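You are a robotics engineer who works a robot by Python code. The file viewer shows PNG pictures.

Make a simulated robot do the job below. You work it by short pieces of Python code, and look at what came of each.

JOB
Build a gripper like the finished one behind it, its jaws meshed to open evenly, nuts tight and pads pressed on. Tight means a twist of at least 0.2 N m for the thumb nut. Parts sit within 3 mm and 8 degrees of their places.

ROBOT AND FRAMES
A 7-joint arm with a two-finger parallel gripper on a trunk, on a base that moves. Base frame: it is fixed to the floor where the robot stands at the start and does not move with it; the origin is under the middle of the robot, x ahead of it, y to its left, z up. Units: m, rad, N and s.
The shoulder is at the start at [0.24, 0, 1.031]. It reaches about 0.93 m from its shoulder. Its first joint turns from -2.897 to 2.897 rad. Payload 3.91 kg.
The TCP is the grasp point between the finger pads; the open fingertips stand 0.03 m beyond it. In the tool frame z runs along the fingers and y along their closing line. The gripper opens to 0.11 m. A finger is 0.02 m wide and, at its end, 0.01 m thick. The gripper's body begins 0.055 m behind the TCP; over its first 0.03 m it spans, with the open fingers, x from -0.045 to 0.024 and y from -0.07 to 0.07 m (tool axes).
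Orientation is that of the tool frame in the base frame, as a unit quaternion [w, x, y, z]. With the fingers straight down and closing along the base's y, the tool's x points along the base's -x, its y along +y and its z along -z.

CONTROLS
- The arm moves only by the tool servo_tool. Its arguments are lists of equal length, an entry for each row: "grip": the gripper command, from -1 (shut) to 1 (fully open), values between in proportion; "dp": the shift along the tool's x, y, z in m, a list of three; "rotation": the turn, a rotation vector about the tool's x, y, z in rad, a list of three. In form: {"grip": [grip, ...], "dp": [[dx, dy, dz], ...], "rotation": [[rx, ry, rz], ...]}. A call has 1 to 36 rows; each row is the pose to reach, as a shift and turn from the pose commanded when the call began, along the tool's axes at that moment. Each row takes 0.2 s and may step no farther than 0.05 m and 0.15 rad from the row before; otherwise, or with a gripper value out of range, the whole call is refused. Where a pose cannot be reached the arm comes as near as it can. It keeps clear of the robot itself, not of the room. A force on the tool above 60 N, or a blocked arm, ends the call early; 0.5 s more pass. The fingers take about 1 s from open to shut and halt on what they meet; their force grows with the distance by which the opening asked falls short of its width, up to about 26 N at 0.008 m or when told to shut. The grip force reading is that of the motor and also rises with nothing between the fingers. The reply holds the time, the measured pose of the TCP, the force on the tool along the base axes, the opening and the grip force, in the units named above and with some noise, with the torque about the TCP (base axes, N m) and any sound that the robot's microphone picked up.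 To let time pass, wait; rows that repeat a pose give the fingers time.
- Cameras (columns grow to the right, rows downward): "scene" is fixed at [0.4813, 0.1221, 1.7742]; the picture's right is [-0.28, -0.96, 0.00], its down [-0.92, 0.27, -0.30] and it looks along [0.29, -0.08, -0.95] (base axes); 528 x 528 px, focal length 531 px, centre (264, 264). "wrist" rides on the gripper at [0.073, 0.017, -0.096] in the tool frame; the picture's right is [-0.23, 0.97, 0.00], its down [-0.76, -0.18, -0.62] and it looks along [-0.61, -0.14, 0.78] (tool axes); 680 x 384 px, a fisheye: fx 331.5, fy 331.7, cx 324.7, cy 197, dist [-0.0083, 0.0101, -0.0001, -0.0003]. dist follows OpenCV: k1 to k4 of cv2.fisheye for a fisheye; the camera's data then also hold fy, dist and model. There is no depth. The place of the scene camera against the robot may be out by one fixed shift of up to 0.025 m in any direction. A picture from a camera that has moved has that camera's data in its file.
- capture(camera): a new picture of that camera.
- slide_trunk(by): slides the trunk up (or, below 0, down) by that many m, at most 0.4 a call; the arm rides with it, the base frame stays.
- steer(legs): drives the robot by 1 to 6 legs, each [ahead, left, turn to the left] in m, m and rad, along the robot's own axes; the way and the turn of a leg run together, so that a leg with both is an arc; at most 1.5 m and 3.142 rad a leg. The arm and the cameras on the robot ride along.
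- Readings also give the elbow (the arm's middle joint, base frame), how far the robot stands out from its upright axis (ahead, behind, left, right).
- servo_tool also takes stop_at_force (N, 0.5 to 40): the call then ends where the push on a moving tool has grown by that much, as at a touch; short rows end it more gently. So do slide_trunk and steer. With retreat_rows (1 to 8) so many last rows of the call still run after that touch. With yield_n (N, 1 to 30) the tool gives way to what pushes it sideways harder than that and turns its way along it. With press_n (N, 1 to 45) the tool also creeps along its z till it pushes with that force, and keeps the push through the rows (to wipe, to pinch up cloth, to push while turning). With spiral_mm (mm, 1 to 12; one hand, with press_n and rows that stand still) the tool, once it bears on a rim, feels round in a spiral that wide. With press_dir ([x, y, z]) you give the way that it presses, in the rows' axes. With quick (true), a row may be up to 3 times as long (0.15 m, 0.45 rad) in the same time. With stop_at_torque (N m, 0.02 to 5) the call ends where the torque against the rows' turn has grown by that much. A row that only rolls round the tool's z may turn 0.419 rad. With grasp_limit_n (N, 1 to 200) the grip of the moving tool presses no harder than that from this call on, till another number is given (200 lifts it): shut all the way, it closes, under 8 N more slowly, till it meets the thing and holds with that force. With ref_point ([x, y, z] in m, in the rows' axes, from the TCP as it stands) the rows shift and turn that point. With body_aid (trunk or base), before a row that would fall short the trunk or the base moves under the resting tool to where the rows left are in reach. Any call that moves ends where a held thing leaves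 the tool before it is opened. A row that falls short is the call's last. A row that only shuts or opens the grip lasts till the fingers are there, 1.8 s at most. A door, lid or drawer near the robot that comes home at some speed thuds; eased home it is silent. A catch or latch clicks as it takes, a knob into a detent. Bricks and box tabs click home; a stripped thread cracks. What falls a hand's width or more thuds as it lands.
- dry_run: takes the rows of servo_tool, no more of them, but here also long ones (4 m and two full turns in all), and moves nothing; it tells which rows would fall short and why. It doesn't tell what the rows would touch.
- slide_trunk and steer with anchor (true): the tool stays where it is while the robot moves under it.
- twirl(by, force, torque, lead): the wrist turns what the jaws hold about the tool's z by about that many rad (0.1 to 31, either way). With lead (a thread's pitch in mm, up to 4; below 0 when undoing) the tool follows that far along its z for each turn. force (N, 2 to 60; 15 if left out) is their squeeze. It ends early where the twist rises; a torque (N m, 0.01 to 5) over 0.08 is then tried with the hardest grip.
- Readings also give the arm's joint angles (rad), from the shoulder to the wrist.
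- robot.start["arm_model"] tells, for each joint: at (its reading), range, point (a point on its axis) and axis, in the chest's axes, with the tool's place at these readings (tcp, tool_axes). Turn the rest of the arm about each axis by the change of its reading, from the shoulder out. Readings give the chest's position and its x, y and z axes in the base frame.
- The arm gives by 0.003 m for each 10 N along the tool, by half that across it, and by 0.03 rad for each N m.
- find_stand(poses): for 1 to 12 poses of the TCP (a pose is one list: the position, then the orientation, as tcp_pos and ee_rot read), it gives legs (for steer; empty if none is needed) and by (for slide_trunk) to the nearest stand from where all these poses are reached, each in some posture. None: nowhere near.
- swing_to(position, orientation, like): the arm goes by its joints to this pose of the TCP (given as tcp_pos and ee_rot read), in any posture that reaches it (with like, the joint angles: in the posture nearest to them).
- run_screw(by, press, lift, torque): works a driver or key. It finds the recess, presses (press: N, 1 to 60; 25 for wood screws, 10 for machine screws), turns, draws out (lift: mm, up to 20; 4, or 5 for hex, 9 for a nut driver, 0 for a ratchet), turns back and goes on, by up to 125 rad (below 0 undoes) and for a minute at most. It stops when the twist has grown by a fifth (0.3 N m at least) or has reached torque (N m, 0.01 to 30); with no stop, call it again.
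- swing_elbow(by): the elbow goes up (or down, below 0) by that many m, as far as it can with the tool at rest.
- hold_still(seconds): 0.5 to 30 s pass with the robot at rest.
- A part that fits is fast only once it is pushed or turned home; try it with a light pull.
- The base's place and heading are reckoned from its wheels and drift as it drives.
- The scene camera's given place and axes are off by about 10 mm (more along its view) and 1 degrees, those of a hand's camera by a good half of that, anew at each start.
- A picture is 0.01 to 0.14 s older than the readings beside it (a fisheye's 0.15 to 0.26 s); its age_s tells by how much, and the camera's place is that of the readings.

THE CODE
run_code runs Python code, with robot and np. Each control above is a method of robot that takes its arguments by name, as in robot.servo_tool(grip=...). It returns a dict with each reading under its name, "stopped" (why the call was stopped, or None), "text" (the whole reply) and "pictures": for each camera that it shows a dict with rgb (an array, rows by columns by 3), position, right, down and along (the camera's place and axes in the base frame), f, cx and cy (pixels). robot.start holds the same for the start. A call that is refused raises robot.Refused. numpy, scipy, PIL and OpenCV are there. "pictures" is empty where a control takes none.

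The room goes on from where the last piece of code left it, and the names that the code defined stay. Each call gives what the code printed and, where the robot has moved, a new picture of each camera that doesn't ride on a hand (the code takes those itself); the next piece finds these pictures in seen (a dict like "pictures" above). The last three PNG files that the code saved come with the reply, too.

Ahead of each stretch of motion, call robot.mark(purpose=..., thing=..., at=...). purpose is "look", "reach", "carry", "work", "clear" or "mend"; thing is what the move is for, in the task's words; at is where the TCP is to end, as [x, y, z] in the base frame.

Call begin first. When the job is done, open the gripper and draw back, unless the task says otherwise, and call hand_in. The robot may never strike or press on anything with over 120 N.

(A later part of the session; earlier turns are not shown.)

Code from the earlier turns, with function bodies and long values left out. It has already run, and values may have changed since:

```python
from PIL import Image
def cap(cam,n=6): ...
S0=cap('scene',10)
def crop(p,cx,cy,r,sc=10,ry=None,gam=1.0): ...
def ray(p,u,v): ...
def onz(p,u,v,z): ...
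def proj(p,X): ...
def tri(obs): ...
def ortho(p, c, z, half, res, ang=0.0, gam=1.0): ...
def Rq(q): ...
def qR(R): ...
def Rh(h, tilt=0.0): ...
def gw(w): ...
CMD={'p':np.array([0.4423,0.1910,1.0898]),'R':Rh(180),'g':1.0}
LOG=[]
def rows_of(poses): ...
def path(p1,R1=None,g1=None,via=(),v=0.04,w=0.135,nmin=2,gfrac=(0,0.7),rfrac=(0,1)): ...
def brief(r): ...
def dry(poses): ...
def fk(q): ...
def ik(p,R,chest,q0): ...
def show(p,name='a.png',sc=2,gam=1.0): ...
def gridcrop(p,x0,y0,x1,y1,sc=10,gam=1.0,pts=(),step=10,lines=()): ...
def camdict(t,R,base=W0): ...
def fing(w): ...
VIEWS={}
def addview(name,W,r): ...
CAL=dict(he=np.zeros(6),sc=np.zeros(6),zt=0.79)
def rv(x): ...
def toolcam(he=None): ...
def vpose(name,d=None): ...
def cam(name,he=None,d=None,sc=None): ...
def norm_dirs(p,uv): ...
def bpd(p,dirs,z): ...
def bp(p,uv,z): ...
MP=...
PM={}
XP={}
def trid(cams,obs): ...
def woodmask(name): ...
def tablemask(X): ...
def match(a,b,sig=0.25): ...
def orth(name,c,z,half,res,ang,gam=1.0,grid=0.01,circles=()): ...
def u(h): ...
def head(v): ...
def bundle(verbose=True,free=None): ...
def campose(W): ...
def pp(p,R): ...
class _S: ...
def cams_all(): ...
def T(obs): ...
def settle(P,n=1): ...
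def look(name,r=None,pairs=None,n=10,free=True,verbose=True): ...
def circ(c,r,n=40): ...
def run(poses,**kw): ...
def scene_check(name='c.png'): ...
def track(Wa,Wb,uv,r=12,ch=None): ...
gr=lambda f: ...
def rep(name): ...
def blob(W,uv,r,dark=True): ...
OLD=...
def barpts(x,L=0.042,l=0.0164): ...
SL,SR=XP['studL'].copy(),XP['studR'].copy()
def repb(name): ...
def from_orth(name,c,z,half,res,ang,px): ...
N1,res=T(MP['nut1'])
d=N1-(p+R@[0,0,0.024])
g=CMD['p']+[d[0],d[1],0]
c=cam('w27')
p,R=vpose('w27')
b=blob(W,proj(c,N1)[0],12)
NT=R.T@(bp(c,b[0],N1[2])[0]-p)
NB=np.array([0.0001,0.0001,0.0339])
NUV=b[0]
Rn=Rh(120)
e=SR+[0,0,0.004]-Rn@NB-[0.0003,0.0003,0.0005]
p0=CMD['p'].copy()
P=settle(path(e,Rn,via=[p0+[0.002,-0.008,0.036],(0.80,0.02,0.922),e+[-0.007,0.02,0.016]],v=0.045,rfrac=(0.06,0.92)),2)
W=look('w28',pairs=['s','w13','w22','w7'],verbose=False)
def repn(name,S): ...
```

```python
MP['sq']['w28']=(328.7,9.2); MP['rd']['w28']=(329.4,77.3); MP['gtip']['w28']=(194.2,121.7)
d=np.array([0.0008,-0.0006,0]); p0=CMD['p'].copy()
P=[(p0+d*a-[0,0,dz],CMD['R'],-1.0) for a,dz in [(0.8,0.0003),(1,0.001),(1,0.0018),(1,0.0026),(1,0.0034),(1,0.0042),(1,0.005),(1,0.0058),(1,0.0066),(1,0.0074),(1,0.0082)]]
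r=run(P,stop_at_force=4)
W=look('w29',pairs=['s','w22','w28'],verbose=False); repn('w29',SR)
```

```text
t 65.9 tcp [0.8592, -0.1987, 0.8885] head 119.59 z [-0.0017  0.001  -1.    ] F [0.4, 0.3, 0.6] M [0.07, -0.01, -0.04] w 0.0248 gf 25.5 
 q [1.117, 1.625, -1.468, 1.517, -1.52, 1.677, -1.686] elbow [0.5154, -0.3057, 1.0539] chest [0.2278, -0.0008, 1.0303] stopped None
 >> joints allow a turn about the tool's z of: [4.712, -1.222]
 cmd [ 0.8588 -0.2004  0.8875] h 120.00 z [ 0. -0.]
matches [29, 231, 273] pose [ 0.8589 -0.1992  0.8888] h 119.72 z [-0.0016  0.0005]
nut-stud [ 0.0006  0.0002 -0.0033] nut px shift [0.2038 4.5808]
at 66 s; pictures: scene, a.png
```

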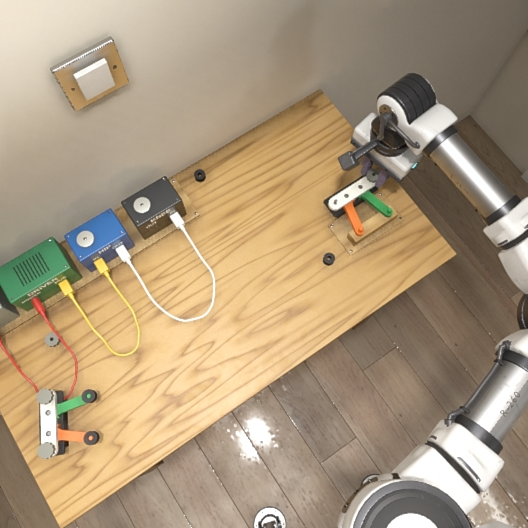

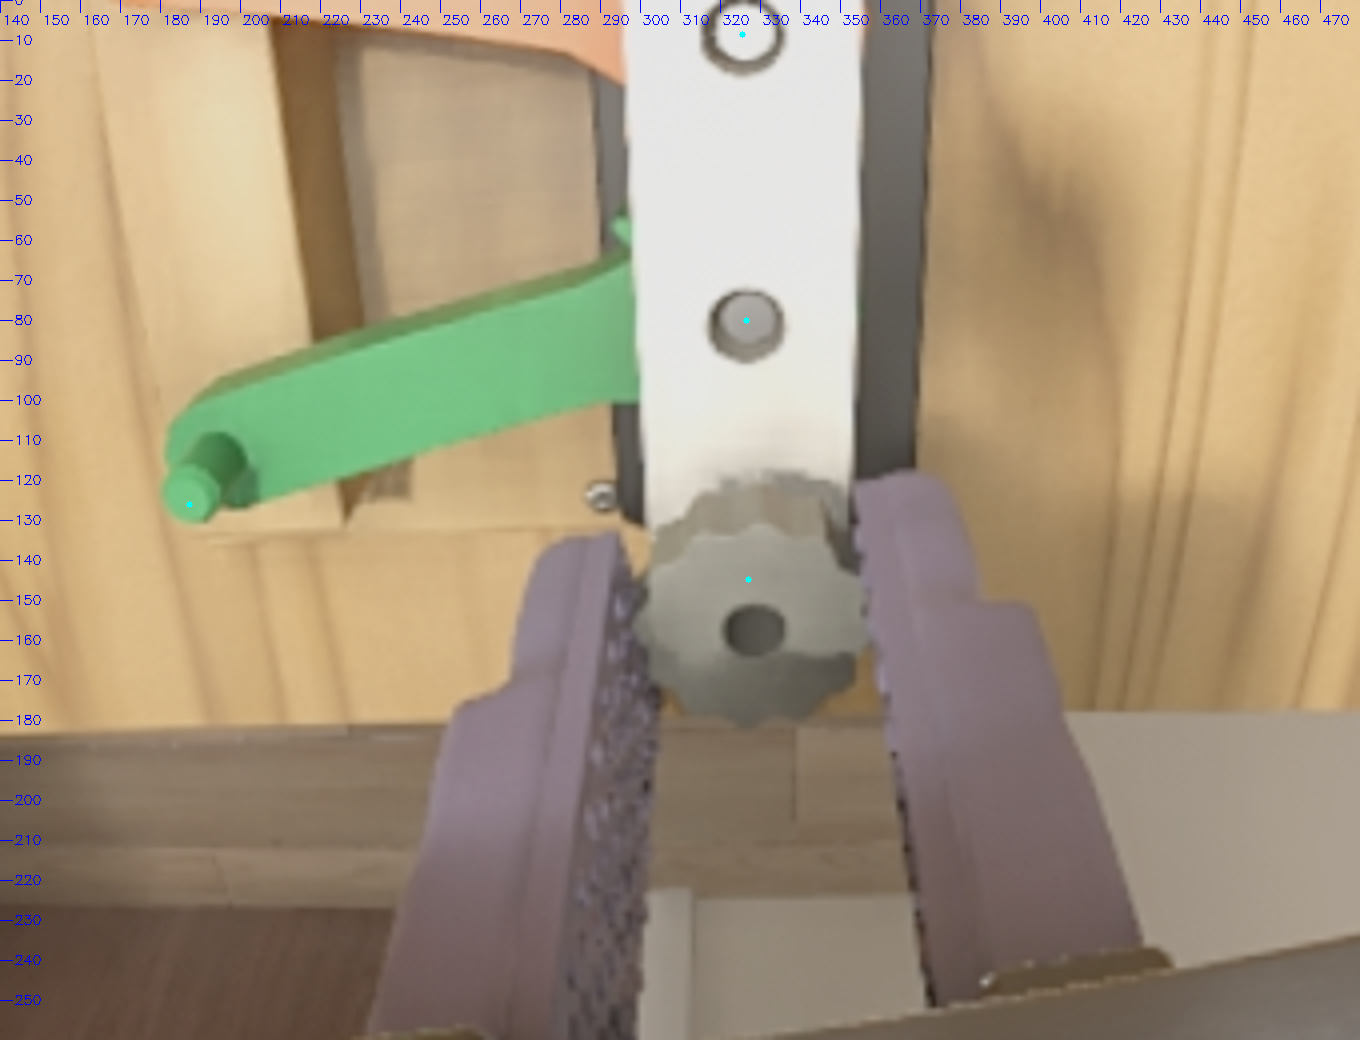

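```python
p0=CMD['p']+[-0.0002,0,0]
P=[(p0-[0,0,dz],CMD['R'],-1.0) for dz in np.arange(1,10)*0.0008]
r=run(P,stop_at_force=4)
W=look('w30',pairs=['s','w22','w28'],verbose=False); repn('w30',SR)
```

```text
t 67.3 tcp [0.8596, -0.1981, 0.8863] head 119.59 z [-0.0007  0.0027 -1.    ] F [1.1, 3.7, -0.5] M [0.07, -0.03, -0.01] w 0.0248 gf 25.8 
 q [1.121, 1.621, -1.47, 1.518, -1.52, 1.672, -1.686] elbow [0.5132, -0.3114, 1.0519] chest [0.2278, -0.0007, 1.0303] stopped stopped in row 4: the force on the tool changed by as much as was asked; the commanded pose now lies on the row's line, as far along as the tool got
 >> joints allow a turn about the tool's z of: [4.712, -1.222]
 >> stopped in row 4: the force on the tool changed by as much as was asked; the commanded pose now lies on the row's line, as far along as the tool got
 cmd [ 0.8586 -0.2004  0.8863] h 120.00 z [ 0. -0.]
matches [28, 233, 263] pose [ 0.8587 -0.1987  0.8859] h 119.78 z [0.0002 0.003 ]
nut-stud [ 0.0004  0.0008 -0.0063] nut px shift [0.1683 4.5503]
at 67 s; pictures: scene, a.png
```

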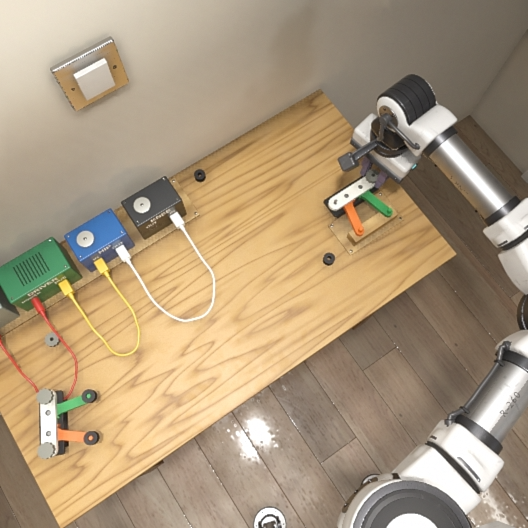

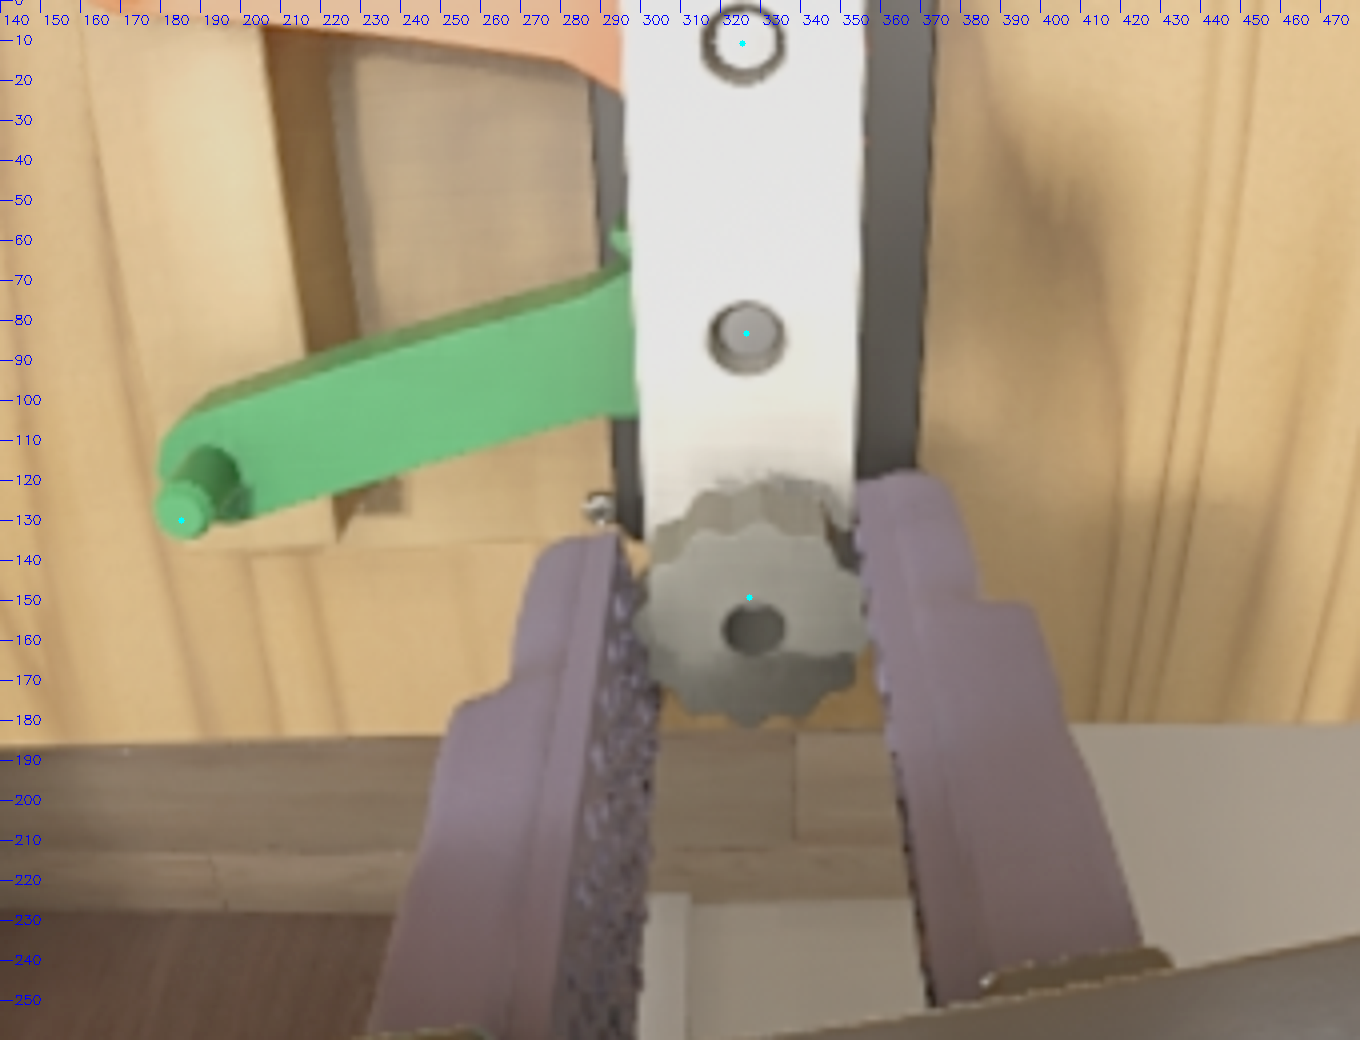

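```python
p0=CMD['p']+[0.0002,0.0009,0]
P=[(p0-[0,0,dz],CMD['R'],-1.0) for dz in np.arange(1,8)*0.0008]
r=run(P,stop_at_force=6.5)
W=look('w31',pairs=['s','w22','w28'],verbose=False); repn('w31',SR)
```

```text
t 69.1 tcp [0.8596, -0.1981, 0.8863] head 119.59 z [-0.0007  0.0027 -1.    ] F [0.4, 0.7, 0.3] M [0.09, -0.05, -0.01] w 0.0248 gf 25.8 
 q [1.119, 1.623, -1.471, 1.518, -1.52, 1.672, -1.684] elbow [0.5178, -0.3074, 1.0532] chest [0.2278, -0.0008, 1.0302] stopped stopped in row 7: the force on the tool changed by as much as was asked; the commanded pose now lies on the row's line, as far along as the tool got
 >> joints allow a turn about the tool's z of: [4.712, -1.222]
 >> stopped in row 7: the force on the tool changed by as much as was asked; the commanded pose now lies on the row's line, as far along as the tool got
 cmd [ 0.8588 -0.1995  0.8855] h 120.00 z [ 0. -0.]
matches [28, 231, 264] pose [ 0.8587 -0.1987  0.8859] h 119.74 z [-0.0001  0.0023]
nut-stud [ 0.0004  0.0008 -0.0062] nut px shift [0.1771 4.555 ]
at 69 s; pictures: scene, a.png
```

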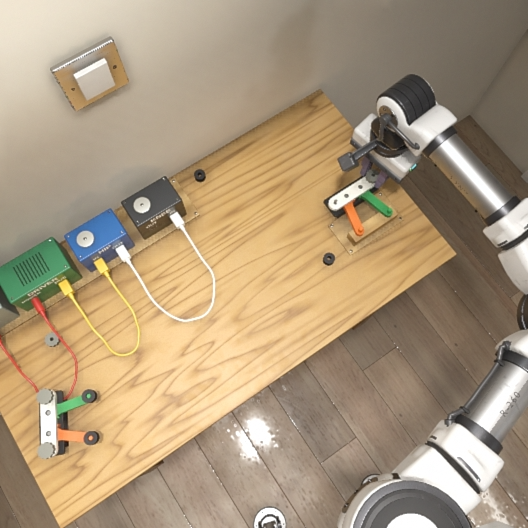

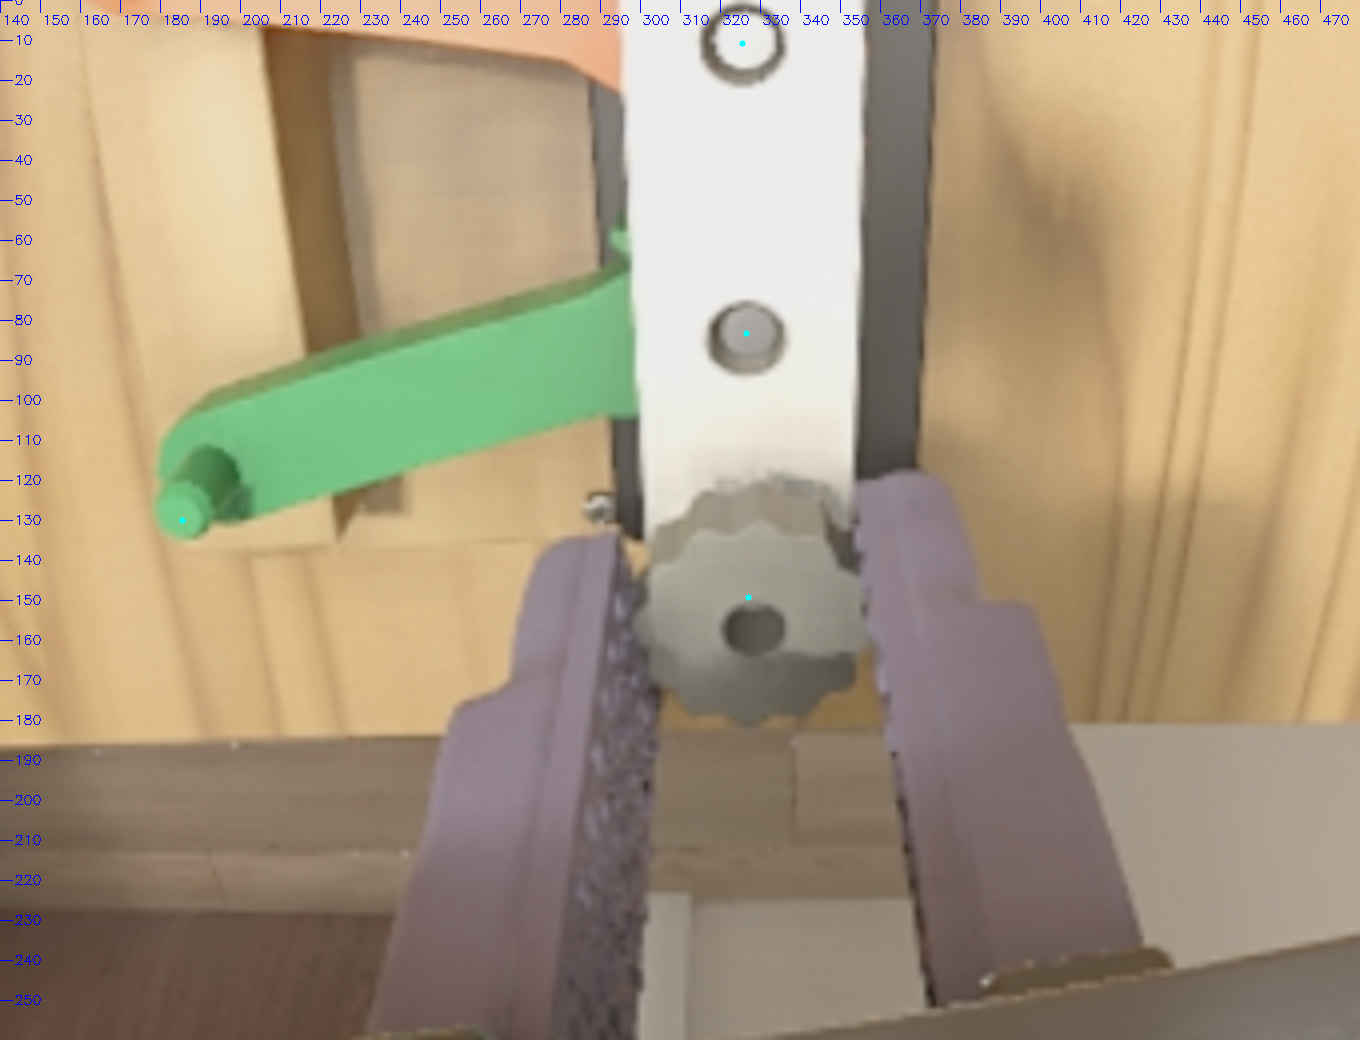

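```python
robot.mark(purpose='work',thing='thumb nut',at=[SR[0],SR[1],0.882])
CMD['p'][2]=0.886
ang=np.r_[0.05,0.2,np.arange(1,11)*0.36+0.2,4.05,4.15]
P=[(CMD['p'].copy(),CMD['R']@rv([0,0,a]),-1.0) for a in ang]
r=run(P,press_n=4,stop_at_torque=0.2)
print(r['text'])
W=look('w32',pairs=['s','w22','w28'],verbose=False); repn('w32',SR)
```

```text
t 72.3 tcp [0.8593, -0.1981, 0.8856] head -117.58 z [-0.0027  0.0007 -1.    ] F [-1.5, 3.1, 4.9] M [0.03, 0.06, 0.03] w 0.0248 gf 26.3 
 q [1.121, 1.745, -1.604, 1.517, -1.393, 1.552, 2.443] elbow [0.5136, -0.3042, 1.0935] chest [0.2274, -0.0006, 1.0303] stopped None
 >> joints allow a turn about the tool's z of: [0.524, -5.411]
 cmd [ 0.8593 -0.1981  0.8856] h -117.58 z [-0.0027  0.0007]
time_s: 72.3
tcp_pos: [0.8593, -0.1981, 0.8856]
ee_rot: [-0.001, -0.518, 0.855, 0.001]
contact_force: [-1.5, 3.1, 4.9]
moment: [0.03, 0.06, 0.03]
gripper_width: 0.0248
grip_force: 26.3
joint angles: [1.121, 1.745, -1.604, 1.517, -1.393, 1.552, 2.443]
elbow: [0.5136, -0.3042, 1.0935]
joints allow a turn about the tool's z of: [0.524, -5.411]
trunk travel left (down, up): [-0.546, 0.137]
robot x, y, heading: [0.0865, -0.0013, -0.002]
stands out: [0.832, 0.34, 0.34, 0.372]
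chest position: [0.2274, -0.0006, 1.0303]
chest axes: [[1.0, -0.0002, 0.0005], [0.0002, 1.0, -0.0002], [-0.0005, 0.0002, 1.0]]
matches [3, 47, 47] pose [ 0.8598 -0.1977  0.8856] h -116.89 z [-0.0008 -0.0092]
nut-stud [ 0.0013  0.0012 -0.0066] nut px shift [ 2.4601 -2.2876]
at 72 s; pictures: scene, a.png
```

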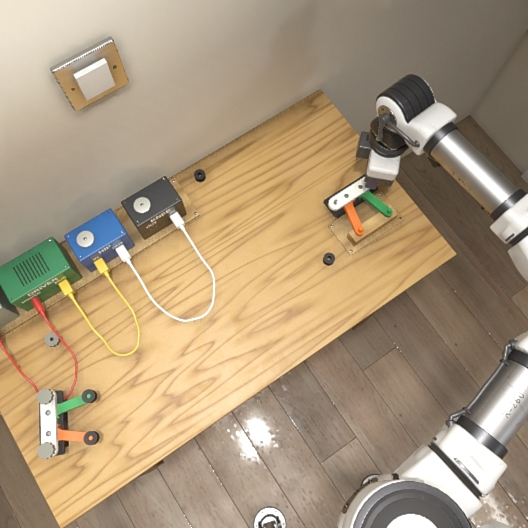

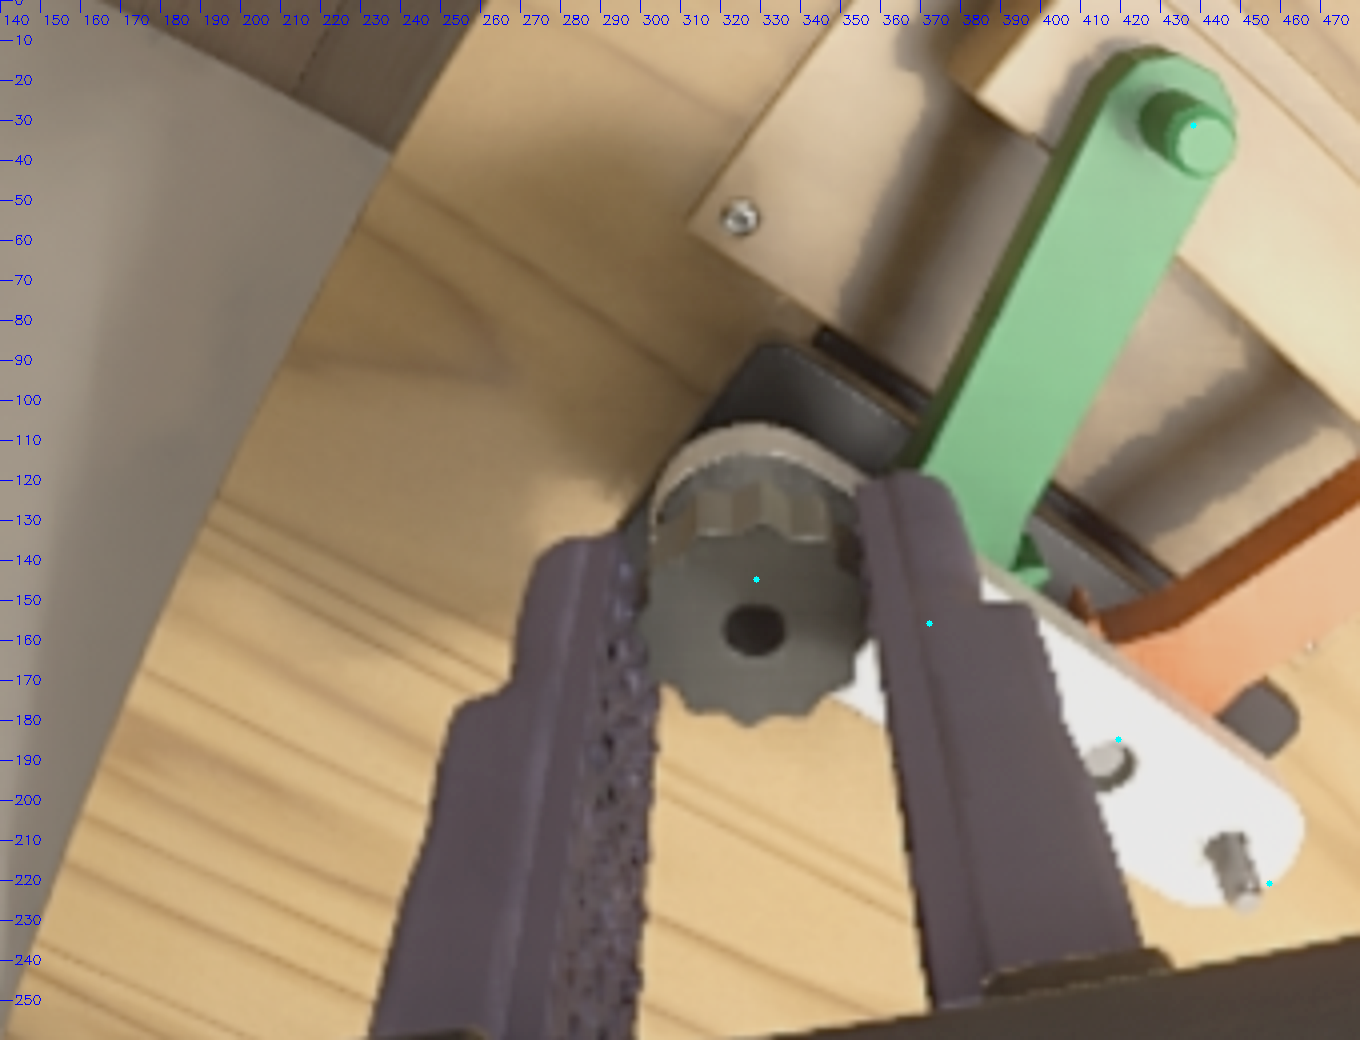

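```python
def dropview(n):
    for k in [k for k in PM if n in k]: del PM[k]
    OLD[n]=VIEWS.pop(n)
for n in ['w32','w30','w29','w23']: dropview(n)
r=robot.twirl(by=28,force=15,torque=0.3,lead=1.0); LOG.append(r); brief(r)
CMD['p']=np.array(r['tcp_pos']); CMD['R']=Rq(r['ee_rot']); CMD['g']=gw(r['gripper_width'])
W=cap('wrist'); show(W,'a.png')
```

```text
t 135.1 tcp [0.8584, -0.1986, 0.8833] head 36.72 z [-0.0013 -0.0089 -1.    ] F [-0.1, 0.2, 0.1] M [0.05, 0.05, 0.01] w 0.0382 gf 0.0 
 q [1.117, 1.78, -1.648, 1.524, -1.365, 1.511, -0.25] elbow [0.5146, -0.3025, 1.1025] chest [0.2278, -0.0009, 1.0303] stopped the twist at the wrist rose to the torque asked for
 >> mean force: [0.03, 0.22, -0.06]
 >> fingers rolled: 21.328
 >> strokes: 10
 >> stopped: the twist at the wrist rose to the torque asked for
at 135 s; pictures: scene, a.png
```

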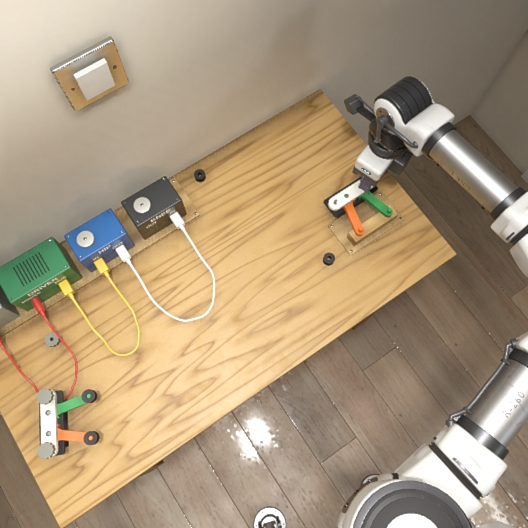

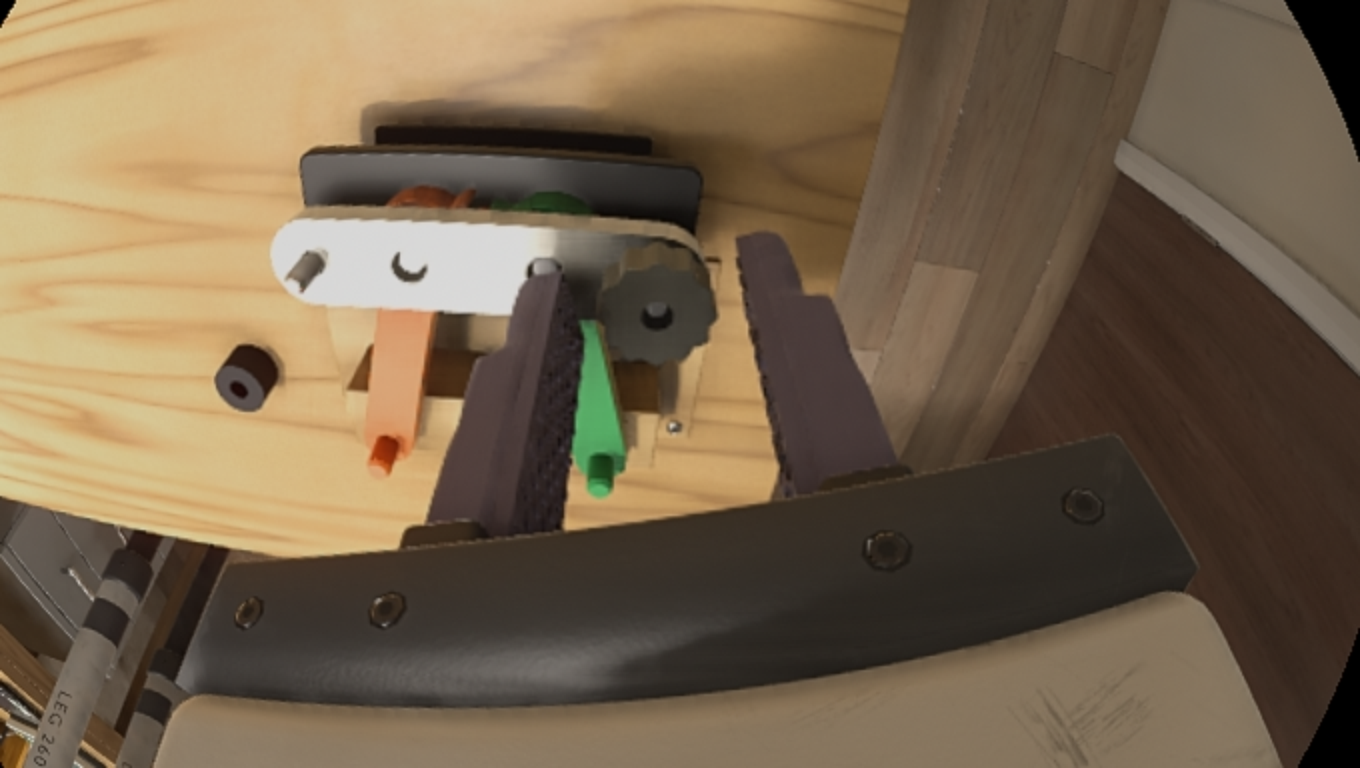

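```python
W=look('w33',pairs=['s','w13','w7'],verbose=False)
c=cam('w33'); print(proj(c,[[SR[0],SR[1]+0.0003,z] for z in(0.8613,0.8623,0.8633)]),blob(W,(328.5,158),11)[0])
print(proj(c,[SL,XP['gtip'],XP['otip']]))
cs=cam('s'); N2=bp(cs,[(51.6,339.2)],CAL['zt']+0.014)[0]; print(N2)
ims=[orth(n,N2,CAL['zt']+0.014,0.09,0.0003,0,0.9,grid=0.02) for n in('s','w26','w1')]
Image.fromarray(np.hstack(ims)).save('a.png')
gridcrop(W,130,60,380,260,5,0.7,proj(c,[SL,XP['gtip'],XP['otip'],[SR[0],SR[1],0.8623]])).save('b.png')
```

```text
matches [30, 327, 267] pose [ 0.8586 -0.1986  0.8821] h 36.60 z [ 0.0003 -0.0098]
[[328.7059 157.0956]
 [328.7573 158.3561]
 [328.8093 159.6319]] [328.6241 159.3828]
[[146.7326 143.0365]
 [299.3135 245.504 ]
 [189.0934 235.3049]]
[0.7328 0.4341 0.8135]
at 135 s; pictures: a.png, b.png
```

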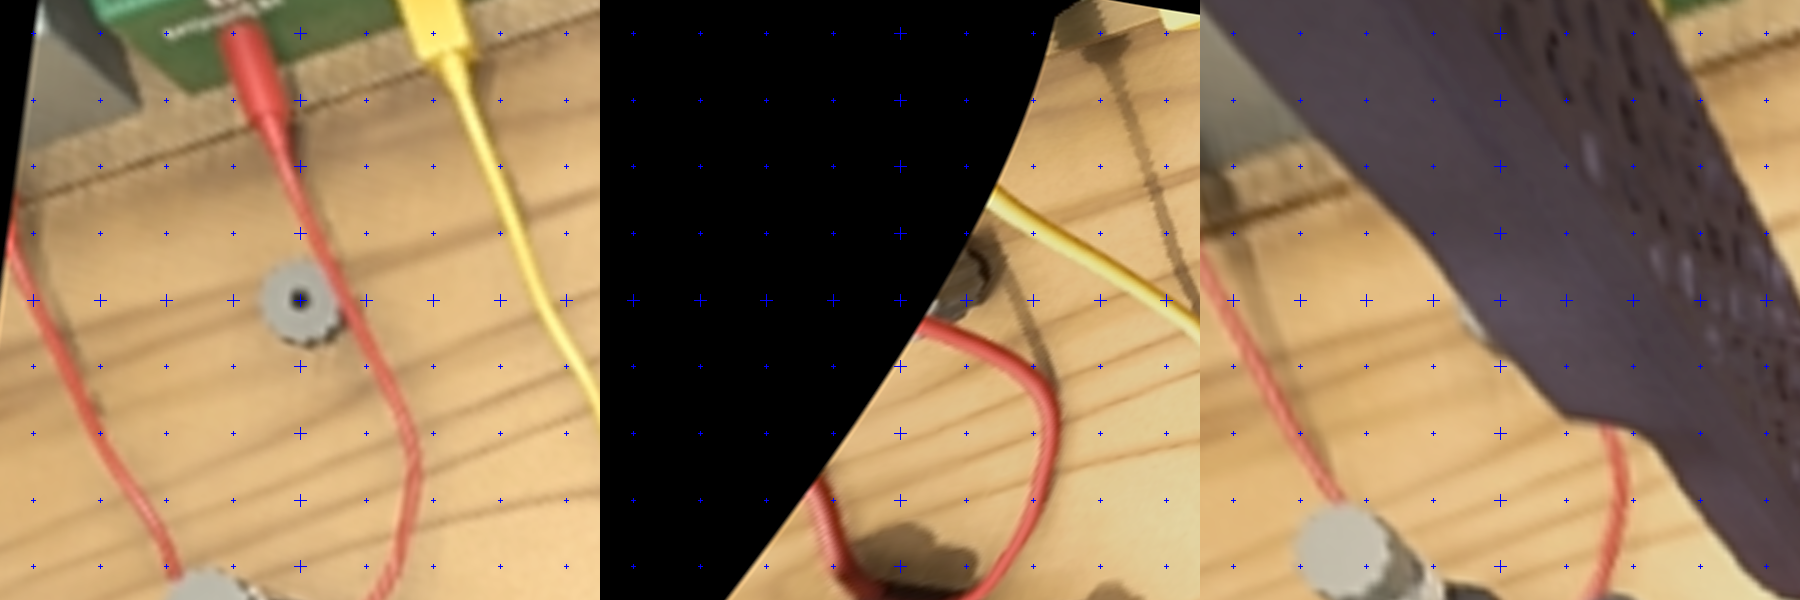

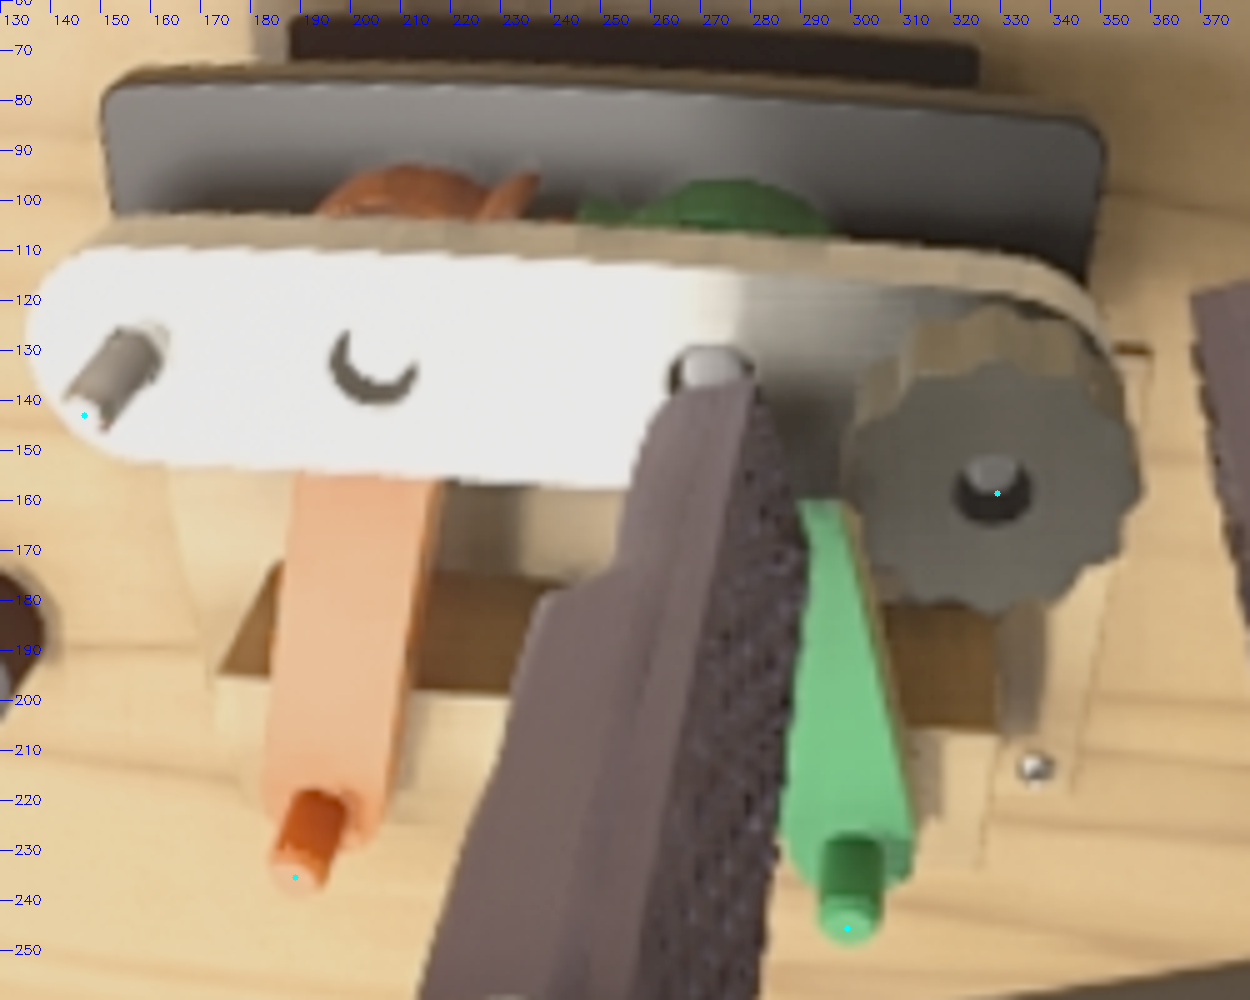

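```python
p,R=campose(VIEWS['w33']['W']); print(pp(p,R))
CMD['p']=np.array([0.8587,-0.1990,0.8825]); CMD['R']=Rh(36.7)
robot.mark(purpose='reach',thing='second thumb nut',at=[N2[0],N2[1],0.8325])
p0=CMD['p'].copy()
P=settle(path([N2[0],N2[1],0.868],Rh(110),gw(0.040),via=[p0+[0,0,0.022],p0+[-0.01,0.04,0.05],(N2[0]+0.008,N2[1]-0.06,0.918)],v=0.048,gfrac=(0.3,0.7),rfrac=(0.17,0.9)),2)
dry(P); r=run(P)
W=look('w34',pairs=['s','w1','w26'],verbose=False)
c=cam('w34'); p,R=vpose('w34'); print(R.T@(N2-p))
gridcrop(W,250,70,410,200,8,0.8,proj(c,[N2])).save('a.png'); show(W,'b.png')
```

```text
[ 0.859  -0.1993  0.8821] h 36.89 z [-0.0015 -0.0102]
22 rows; every row is in reach
t 139.6 tcp [0.7317, 0.4352, 0.859] head 110.05 z [-0.0029 -0.0077 -1.    ] F [-1.0, -0.5, 1.2] M [0.04, 0.02, -0.03] w 0.0382 gf 0.1 
 q [-0.127, 1.737, -1.679, 1.403, -1.386, 1.501, -0.408] elbow [0.6771, 0.0811, 1.0836] chest [0.2278, -0.0009, 1.0303] stopped None
 >> mean force: [-0.16, -0.17, -0.2]
 >> joints allow a turn about the tool's z of: [3.665, -2.618]
 cmd [0.7328 0.4341 0.868 ] h 110.00 z [0. 0.]
matches [4, 9, 89] pose [0.7314 0.4332 0.8596] h 110.26 z [-0.0012 -0.0081]
[0.0007 0.0018 0.0461]
at 140 s; pictures: scene, a.png, b.png
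```

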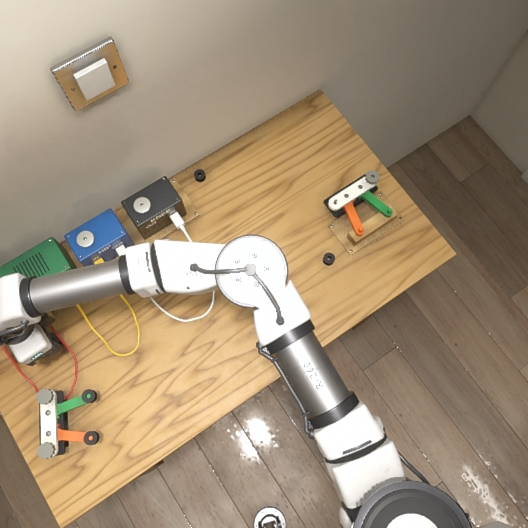

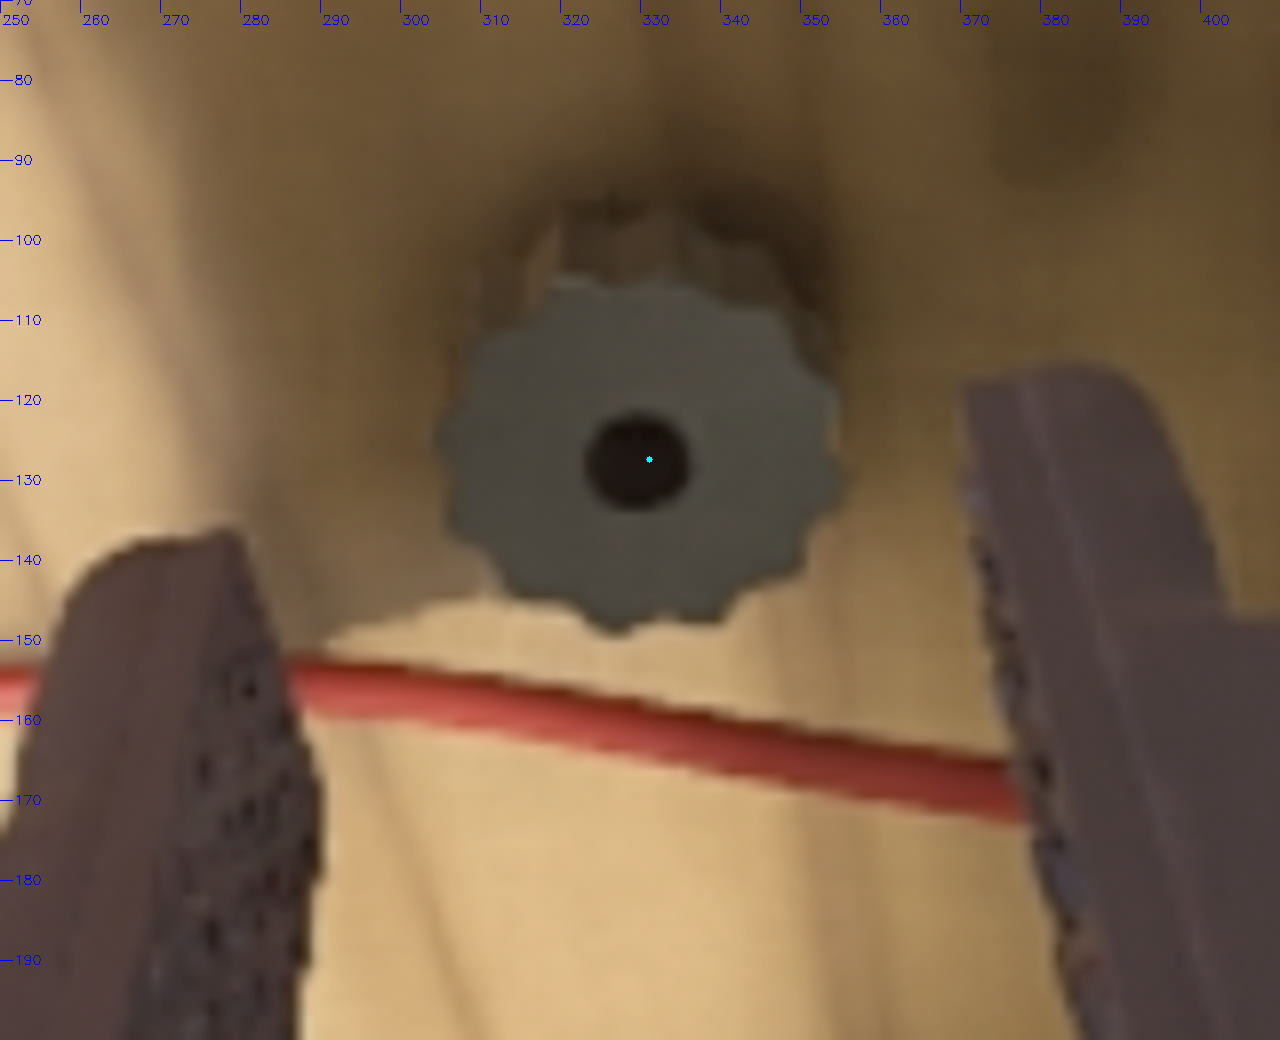

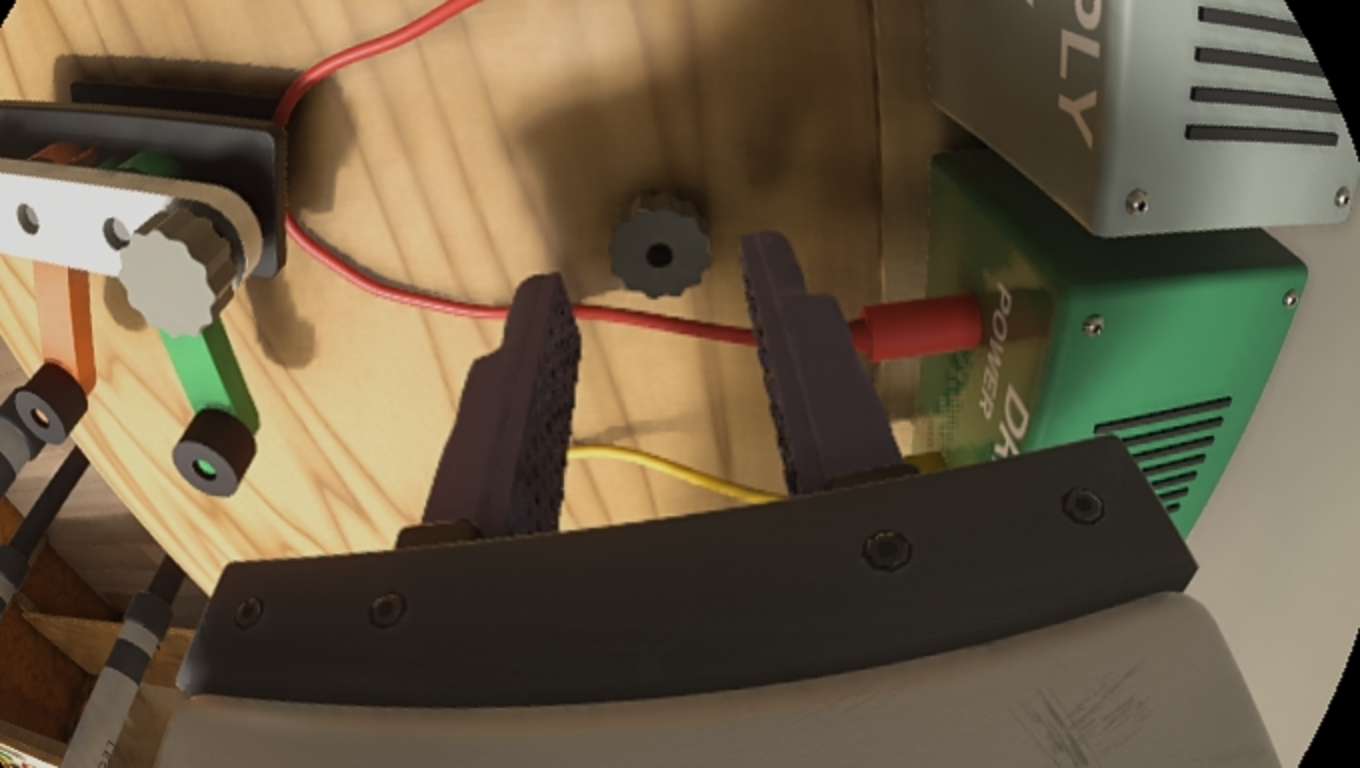

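```python
CMD['p']=np.array([0.7317,0.4345,0.8593]); CMD['R']=rv([-0.0105,0.002,0])@Rh(110); print(pp(CMD['p'],CMD['R']))
MP['nut2']={'s':(51.6,339.2),'w34':(329.6,127.7)}
c=cam('w34'); p,R=vpose('w34')
N2=bp(c,[(329.6,127.7)],CAL['zt']+0.014)[0]; print(N2,T(MP['nut2']))
X,res=T({'w34':(546.5,163),'s':(12.3,298.7)}); print('green box screw',X,res,R.T@(X-p))
B=bp(c,[(467,54)],0.8037)[0]; print('supply corner',R.T@(B-p),proj(c,[[B[0],B[1],z] for z in(0.85,0.86,0.87,0.88)]))
# cable
cs=cam('s'); sp=np.array([from_orth('s',(0.7328,0.4341),0.8135,0.09,0.0003,0,q) for q in [(270,125),(295,195),(320,250),(345,300),(375,355),(405,415),(415,470)]])
dense=np.concatenate([np.linspace(a,b,40) for a,b in zip(sp[:-1],sp[1:])])
for q in [(255,156),(290,156),(310,158),(330,161.5),(350,165),(375,169),(428,168)]:
    zs=np.arange(0.795,0.85,0.0005); Xs=np.array([bp(c,[q],z)[0] for z in zs]); e=np.linalg.norm(proj(cs,Xs)[:,None]-dense[None],axis=2).min(1)
    X=Xs[e.argmin()]; print(q,'z',X[2],'rel nut (tool x,y)',(Rh(110).T@(X-N2))[:2])
```

```text
[0.7317 0.4345 0.8593] h 110.00 z [-0.002  -0.0105]
[0.732  0.4338 0.8135] (array([0.732 , 0.434 , 0.8139]), array([0.37, 0.09]))
green box screw [0.803  0.4666 0.8756] [0.34 0.57] [ 0.0063  0.0787 -0.0164]
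supply corner [0.0245 0.0755 0.0554] [[510.7771  88.3691]
 [523.3397  99.0947]
 [537.3233 111.5307]
 [552.876  126.0176]]
(255, 156) z 0.8014999999999993 rel nut (tool x,y) [-0.0144 -0.0459]
(290, 156) z 0.8079999999999986 rel nut (tool x,y) [-0.015  -0.0247]
(310, 158) z 0.8149999999999978 rel nut (tool x,y) [-0.0143 -0.0132]
(330, 161.5) z 0.8219999999999971 rel nut (tool x,y) [-0.014  -0.0028]
(350, 165) z 0.8279999999999964 rel nut (tool x,y) [-0.014   0.0068]
(375, 169) z 0.8344999999999957 rel nut (tool x,y) [-0.0141  0.018 ]
(428, 168) z 0.8389999999999952 rel nut (tool x,y) [-0.015   0.0418]
at 140 s; pictures: none, as the robot has not moved
```

```python
p,R=vpose('w34'); g=CMD['p']+(N2+0.0004*u(110)-p); g[2]=0.8332
P=path(g,Rh(110),gw(0.038),v=0.005,nmin=3)
r=run(P,stop_at_force=5)
if not r['stopped']:
    r=run([(CMD['p'],CMD['R'],-1.0)])
W=look('w35',pairs=['w1','w26','w34'],verbose=False)
c=cam('w35'); p,R=vpose('w35'); b=blob(W,proj(c,N2)[0],11); print(b)
NT=R.T@(bp(c,b[0],N2[2])[0]-p); print(NT)
gridcrop(W,250,70,410,200,8,0.8,[b[0]]).save('a.png'); show(W,'b.png')
```

```text
t 141.5 tcp [0.731, 0.435, 0.8348] head 109.95 z [ 0.  0. -1.] F [-0.6, -0.3, -0.8] M [0.01, 0.0, -0.02] w 0.0382 gf 0.1 
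 q [-0.124, 1.705, -1.705, 1.414, -1.417, 1.461, -0.401] elbow [0.6769, 0.0789, 1.0719] chest [0.2278, -0.0008, 1.0303] stopped None
 >> joints allow a turn about the tool's z of: [3.665, -2.618]
 cmd [0.7322 0.4354 0.8332] h 110.00 z [0. 0.]
t 142.3 tcp [0.7311, 0.4349, 0.8347] head 109.95 z [ 0.  0. -1.] F [-0.8, 0.4, -0.7] M [0.0, 0.02, 0.0] w 0.0247 gf 26.5 
 q [-0.124, 1.705, -1.705, 1.414, -1.417, 1.461, -0.401] elbow [0.6769, 0.0789, 1.0719] chest [0.2278, -0.0008, 1.0303] stopped None
 >> mean force: [0.24, -0.5, -0.24]
 >> joints allow a turn about the tool's z of: [3.665, -2.618]
 cmd [0.7322 0.4354 0.8332] h 110.00 z [0. 0.]
matches [2, 78, 123] pose [0.7316 0.4331 0.8343] h 110.20 z [0.0015 0.0006]
(array([328.2034, 155.6972]), array([13.8404, 16.1617]))
[ 0.0004 -0.      0.0208]
at 142 s; pictures: scene, a.png, b.png
```

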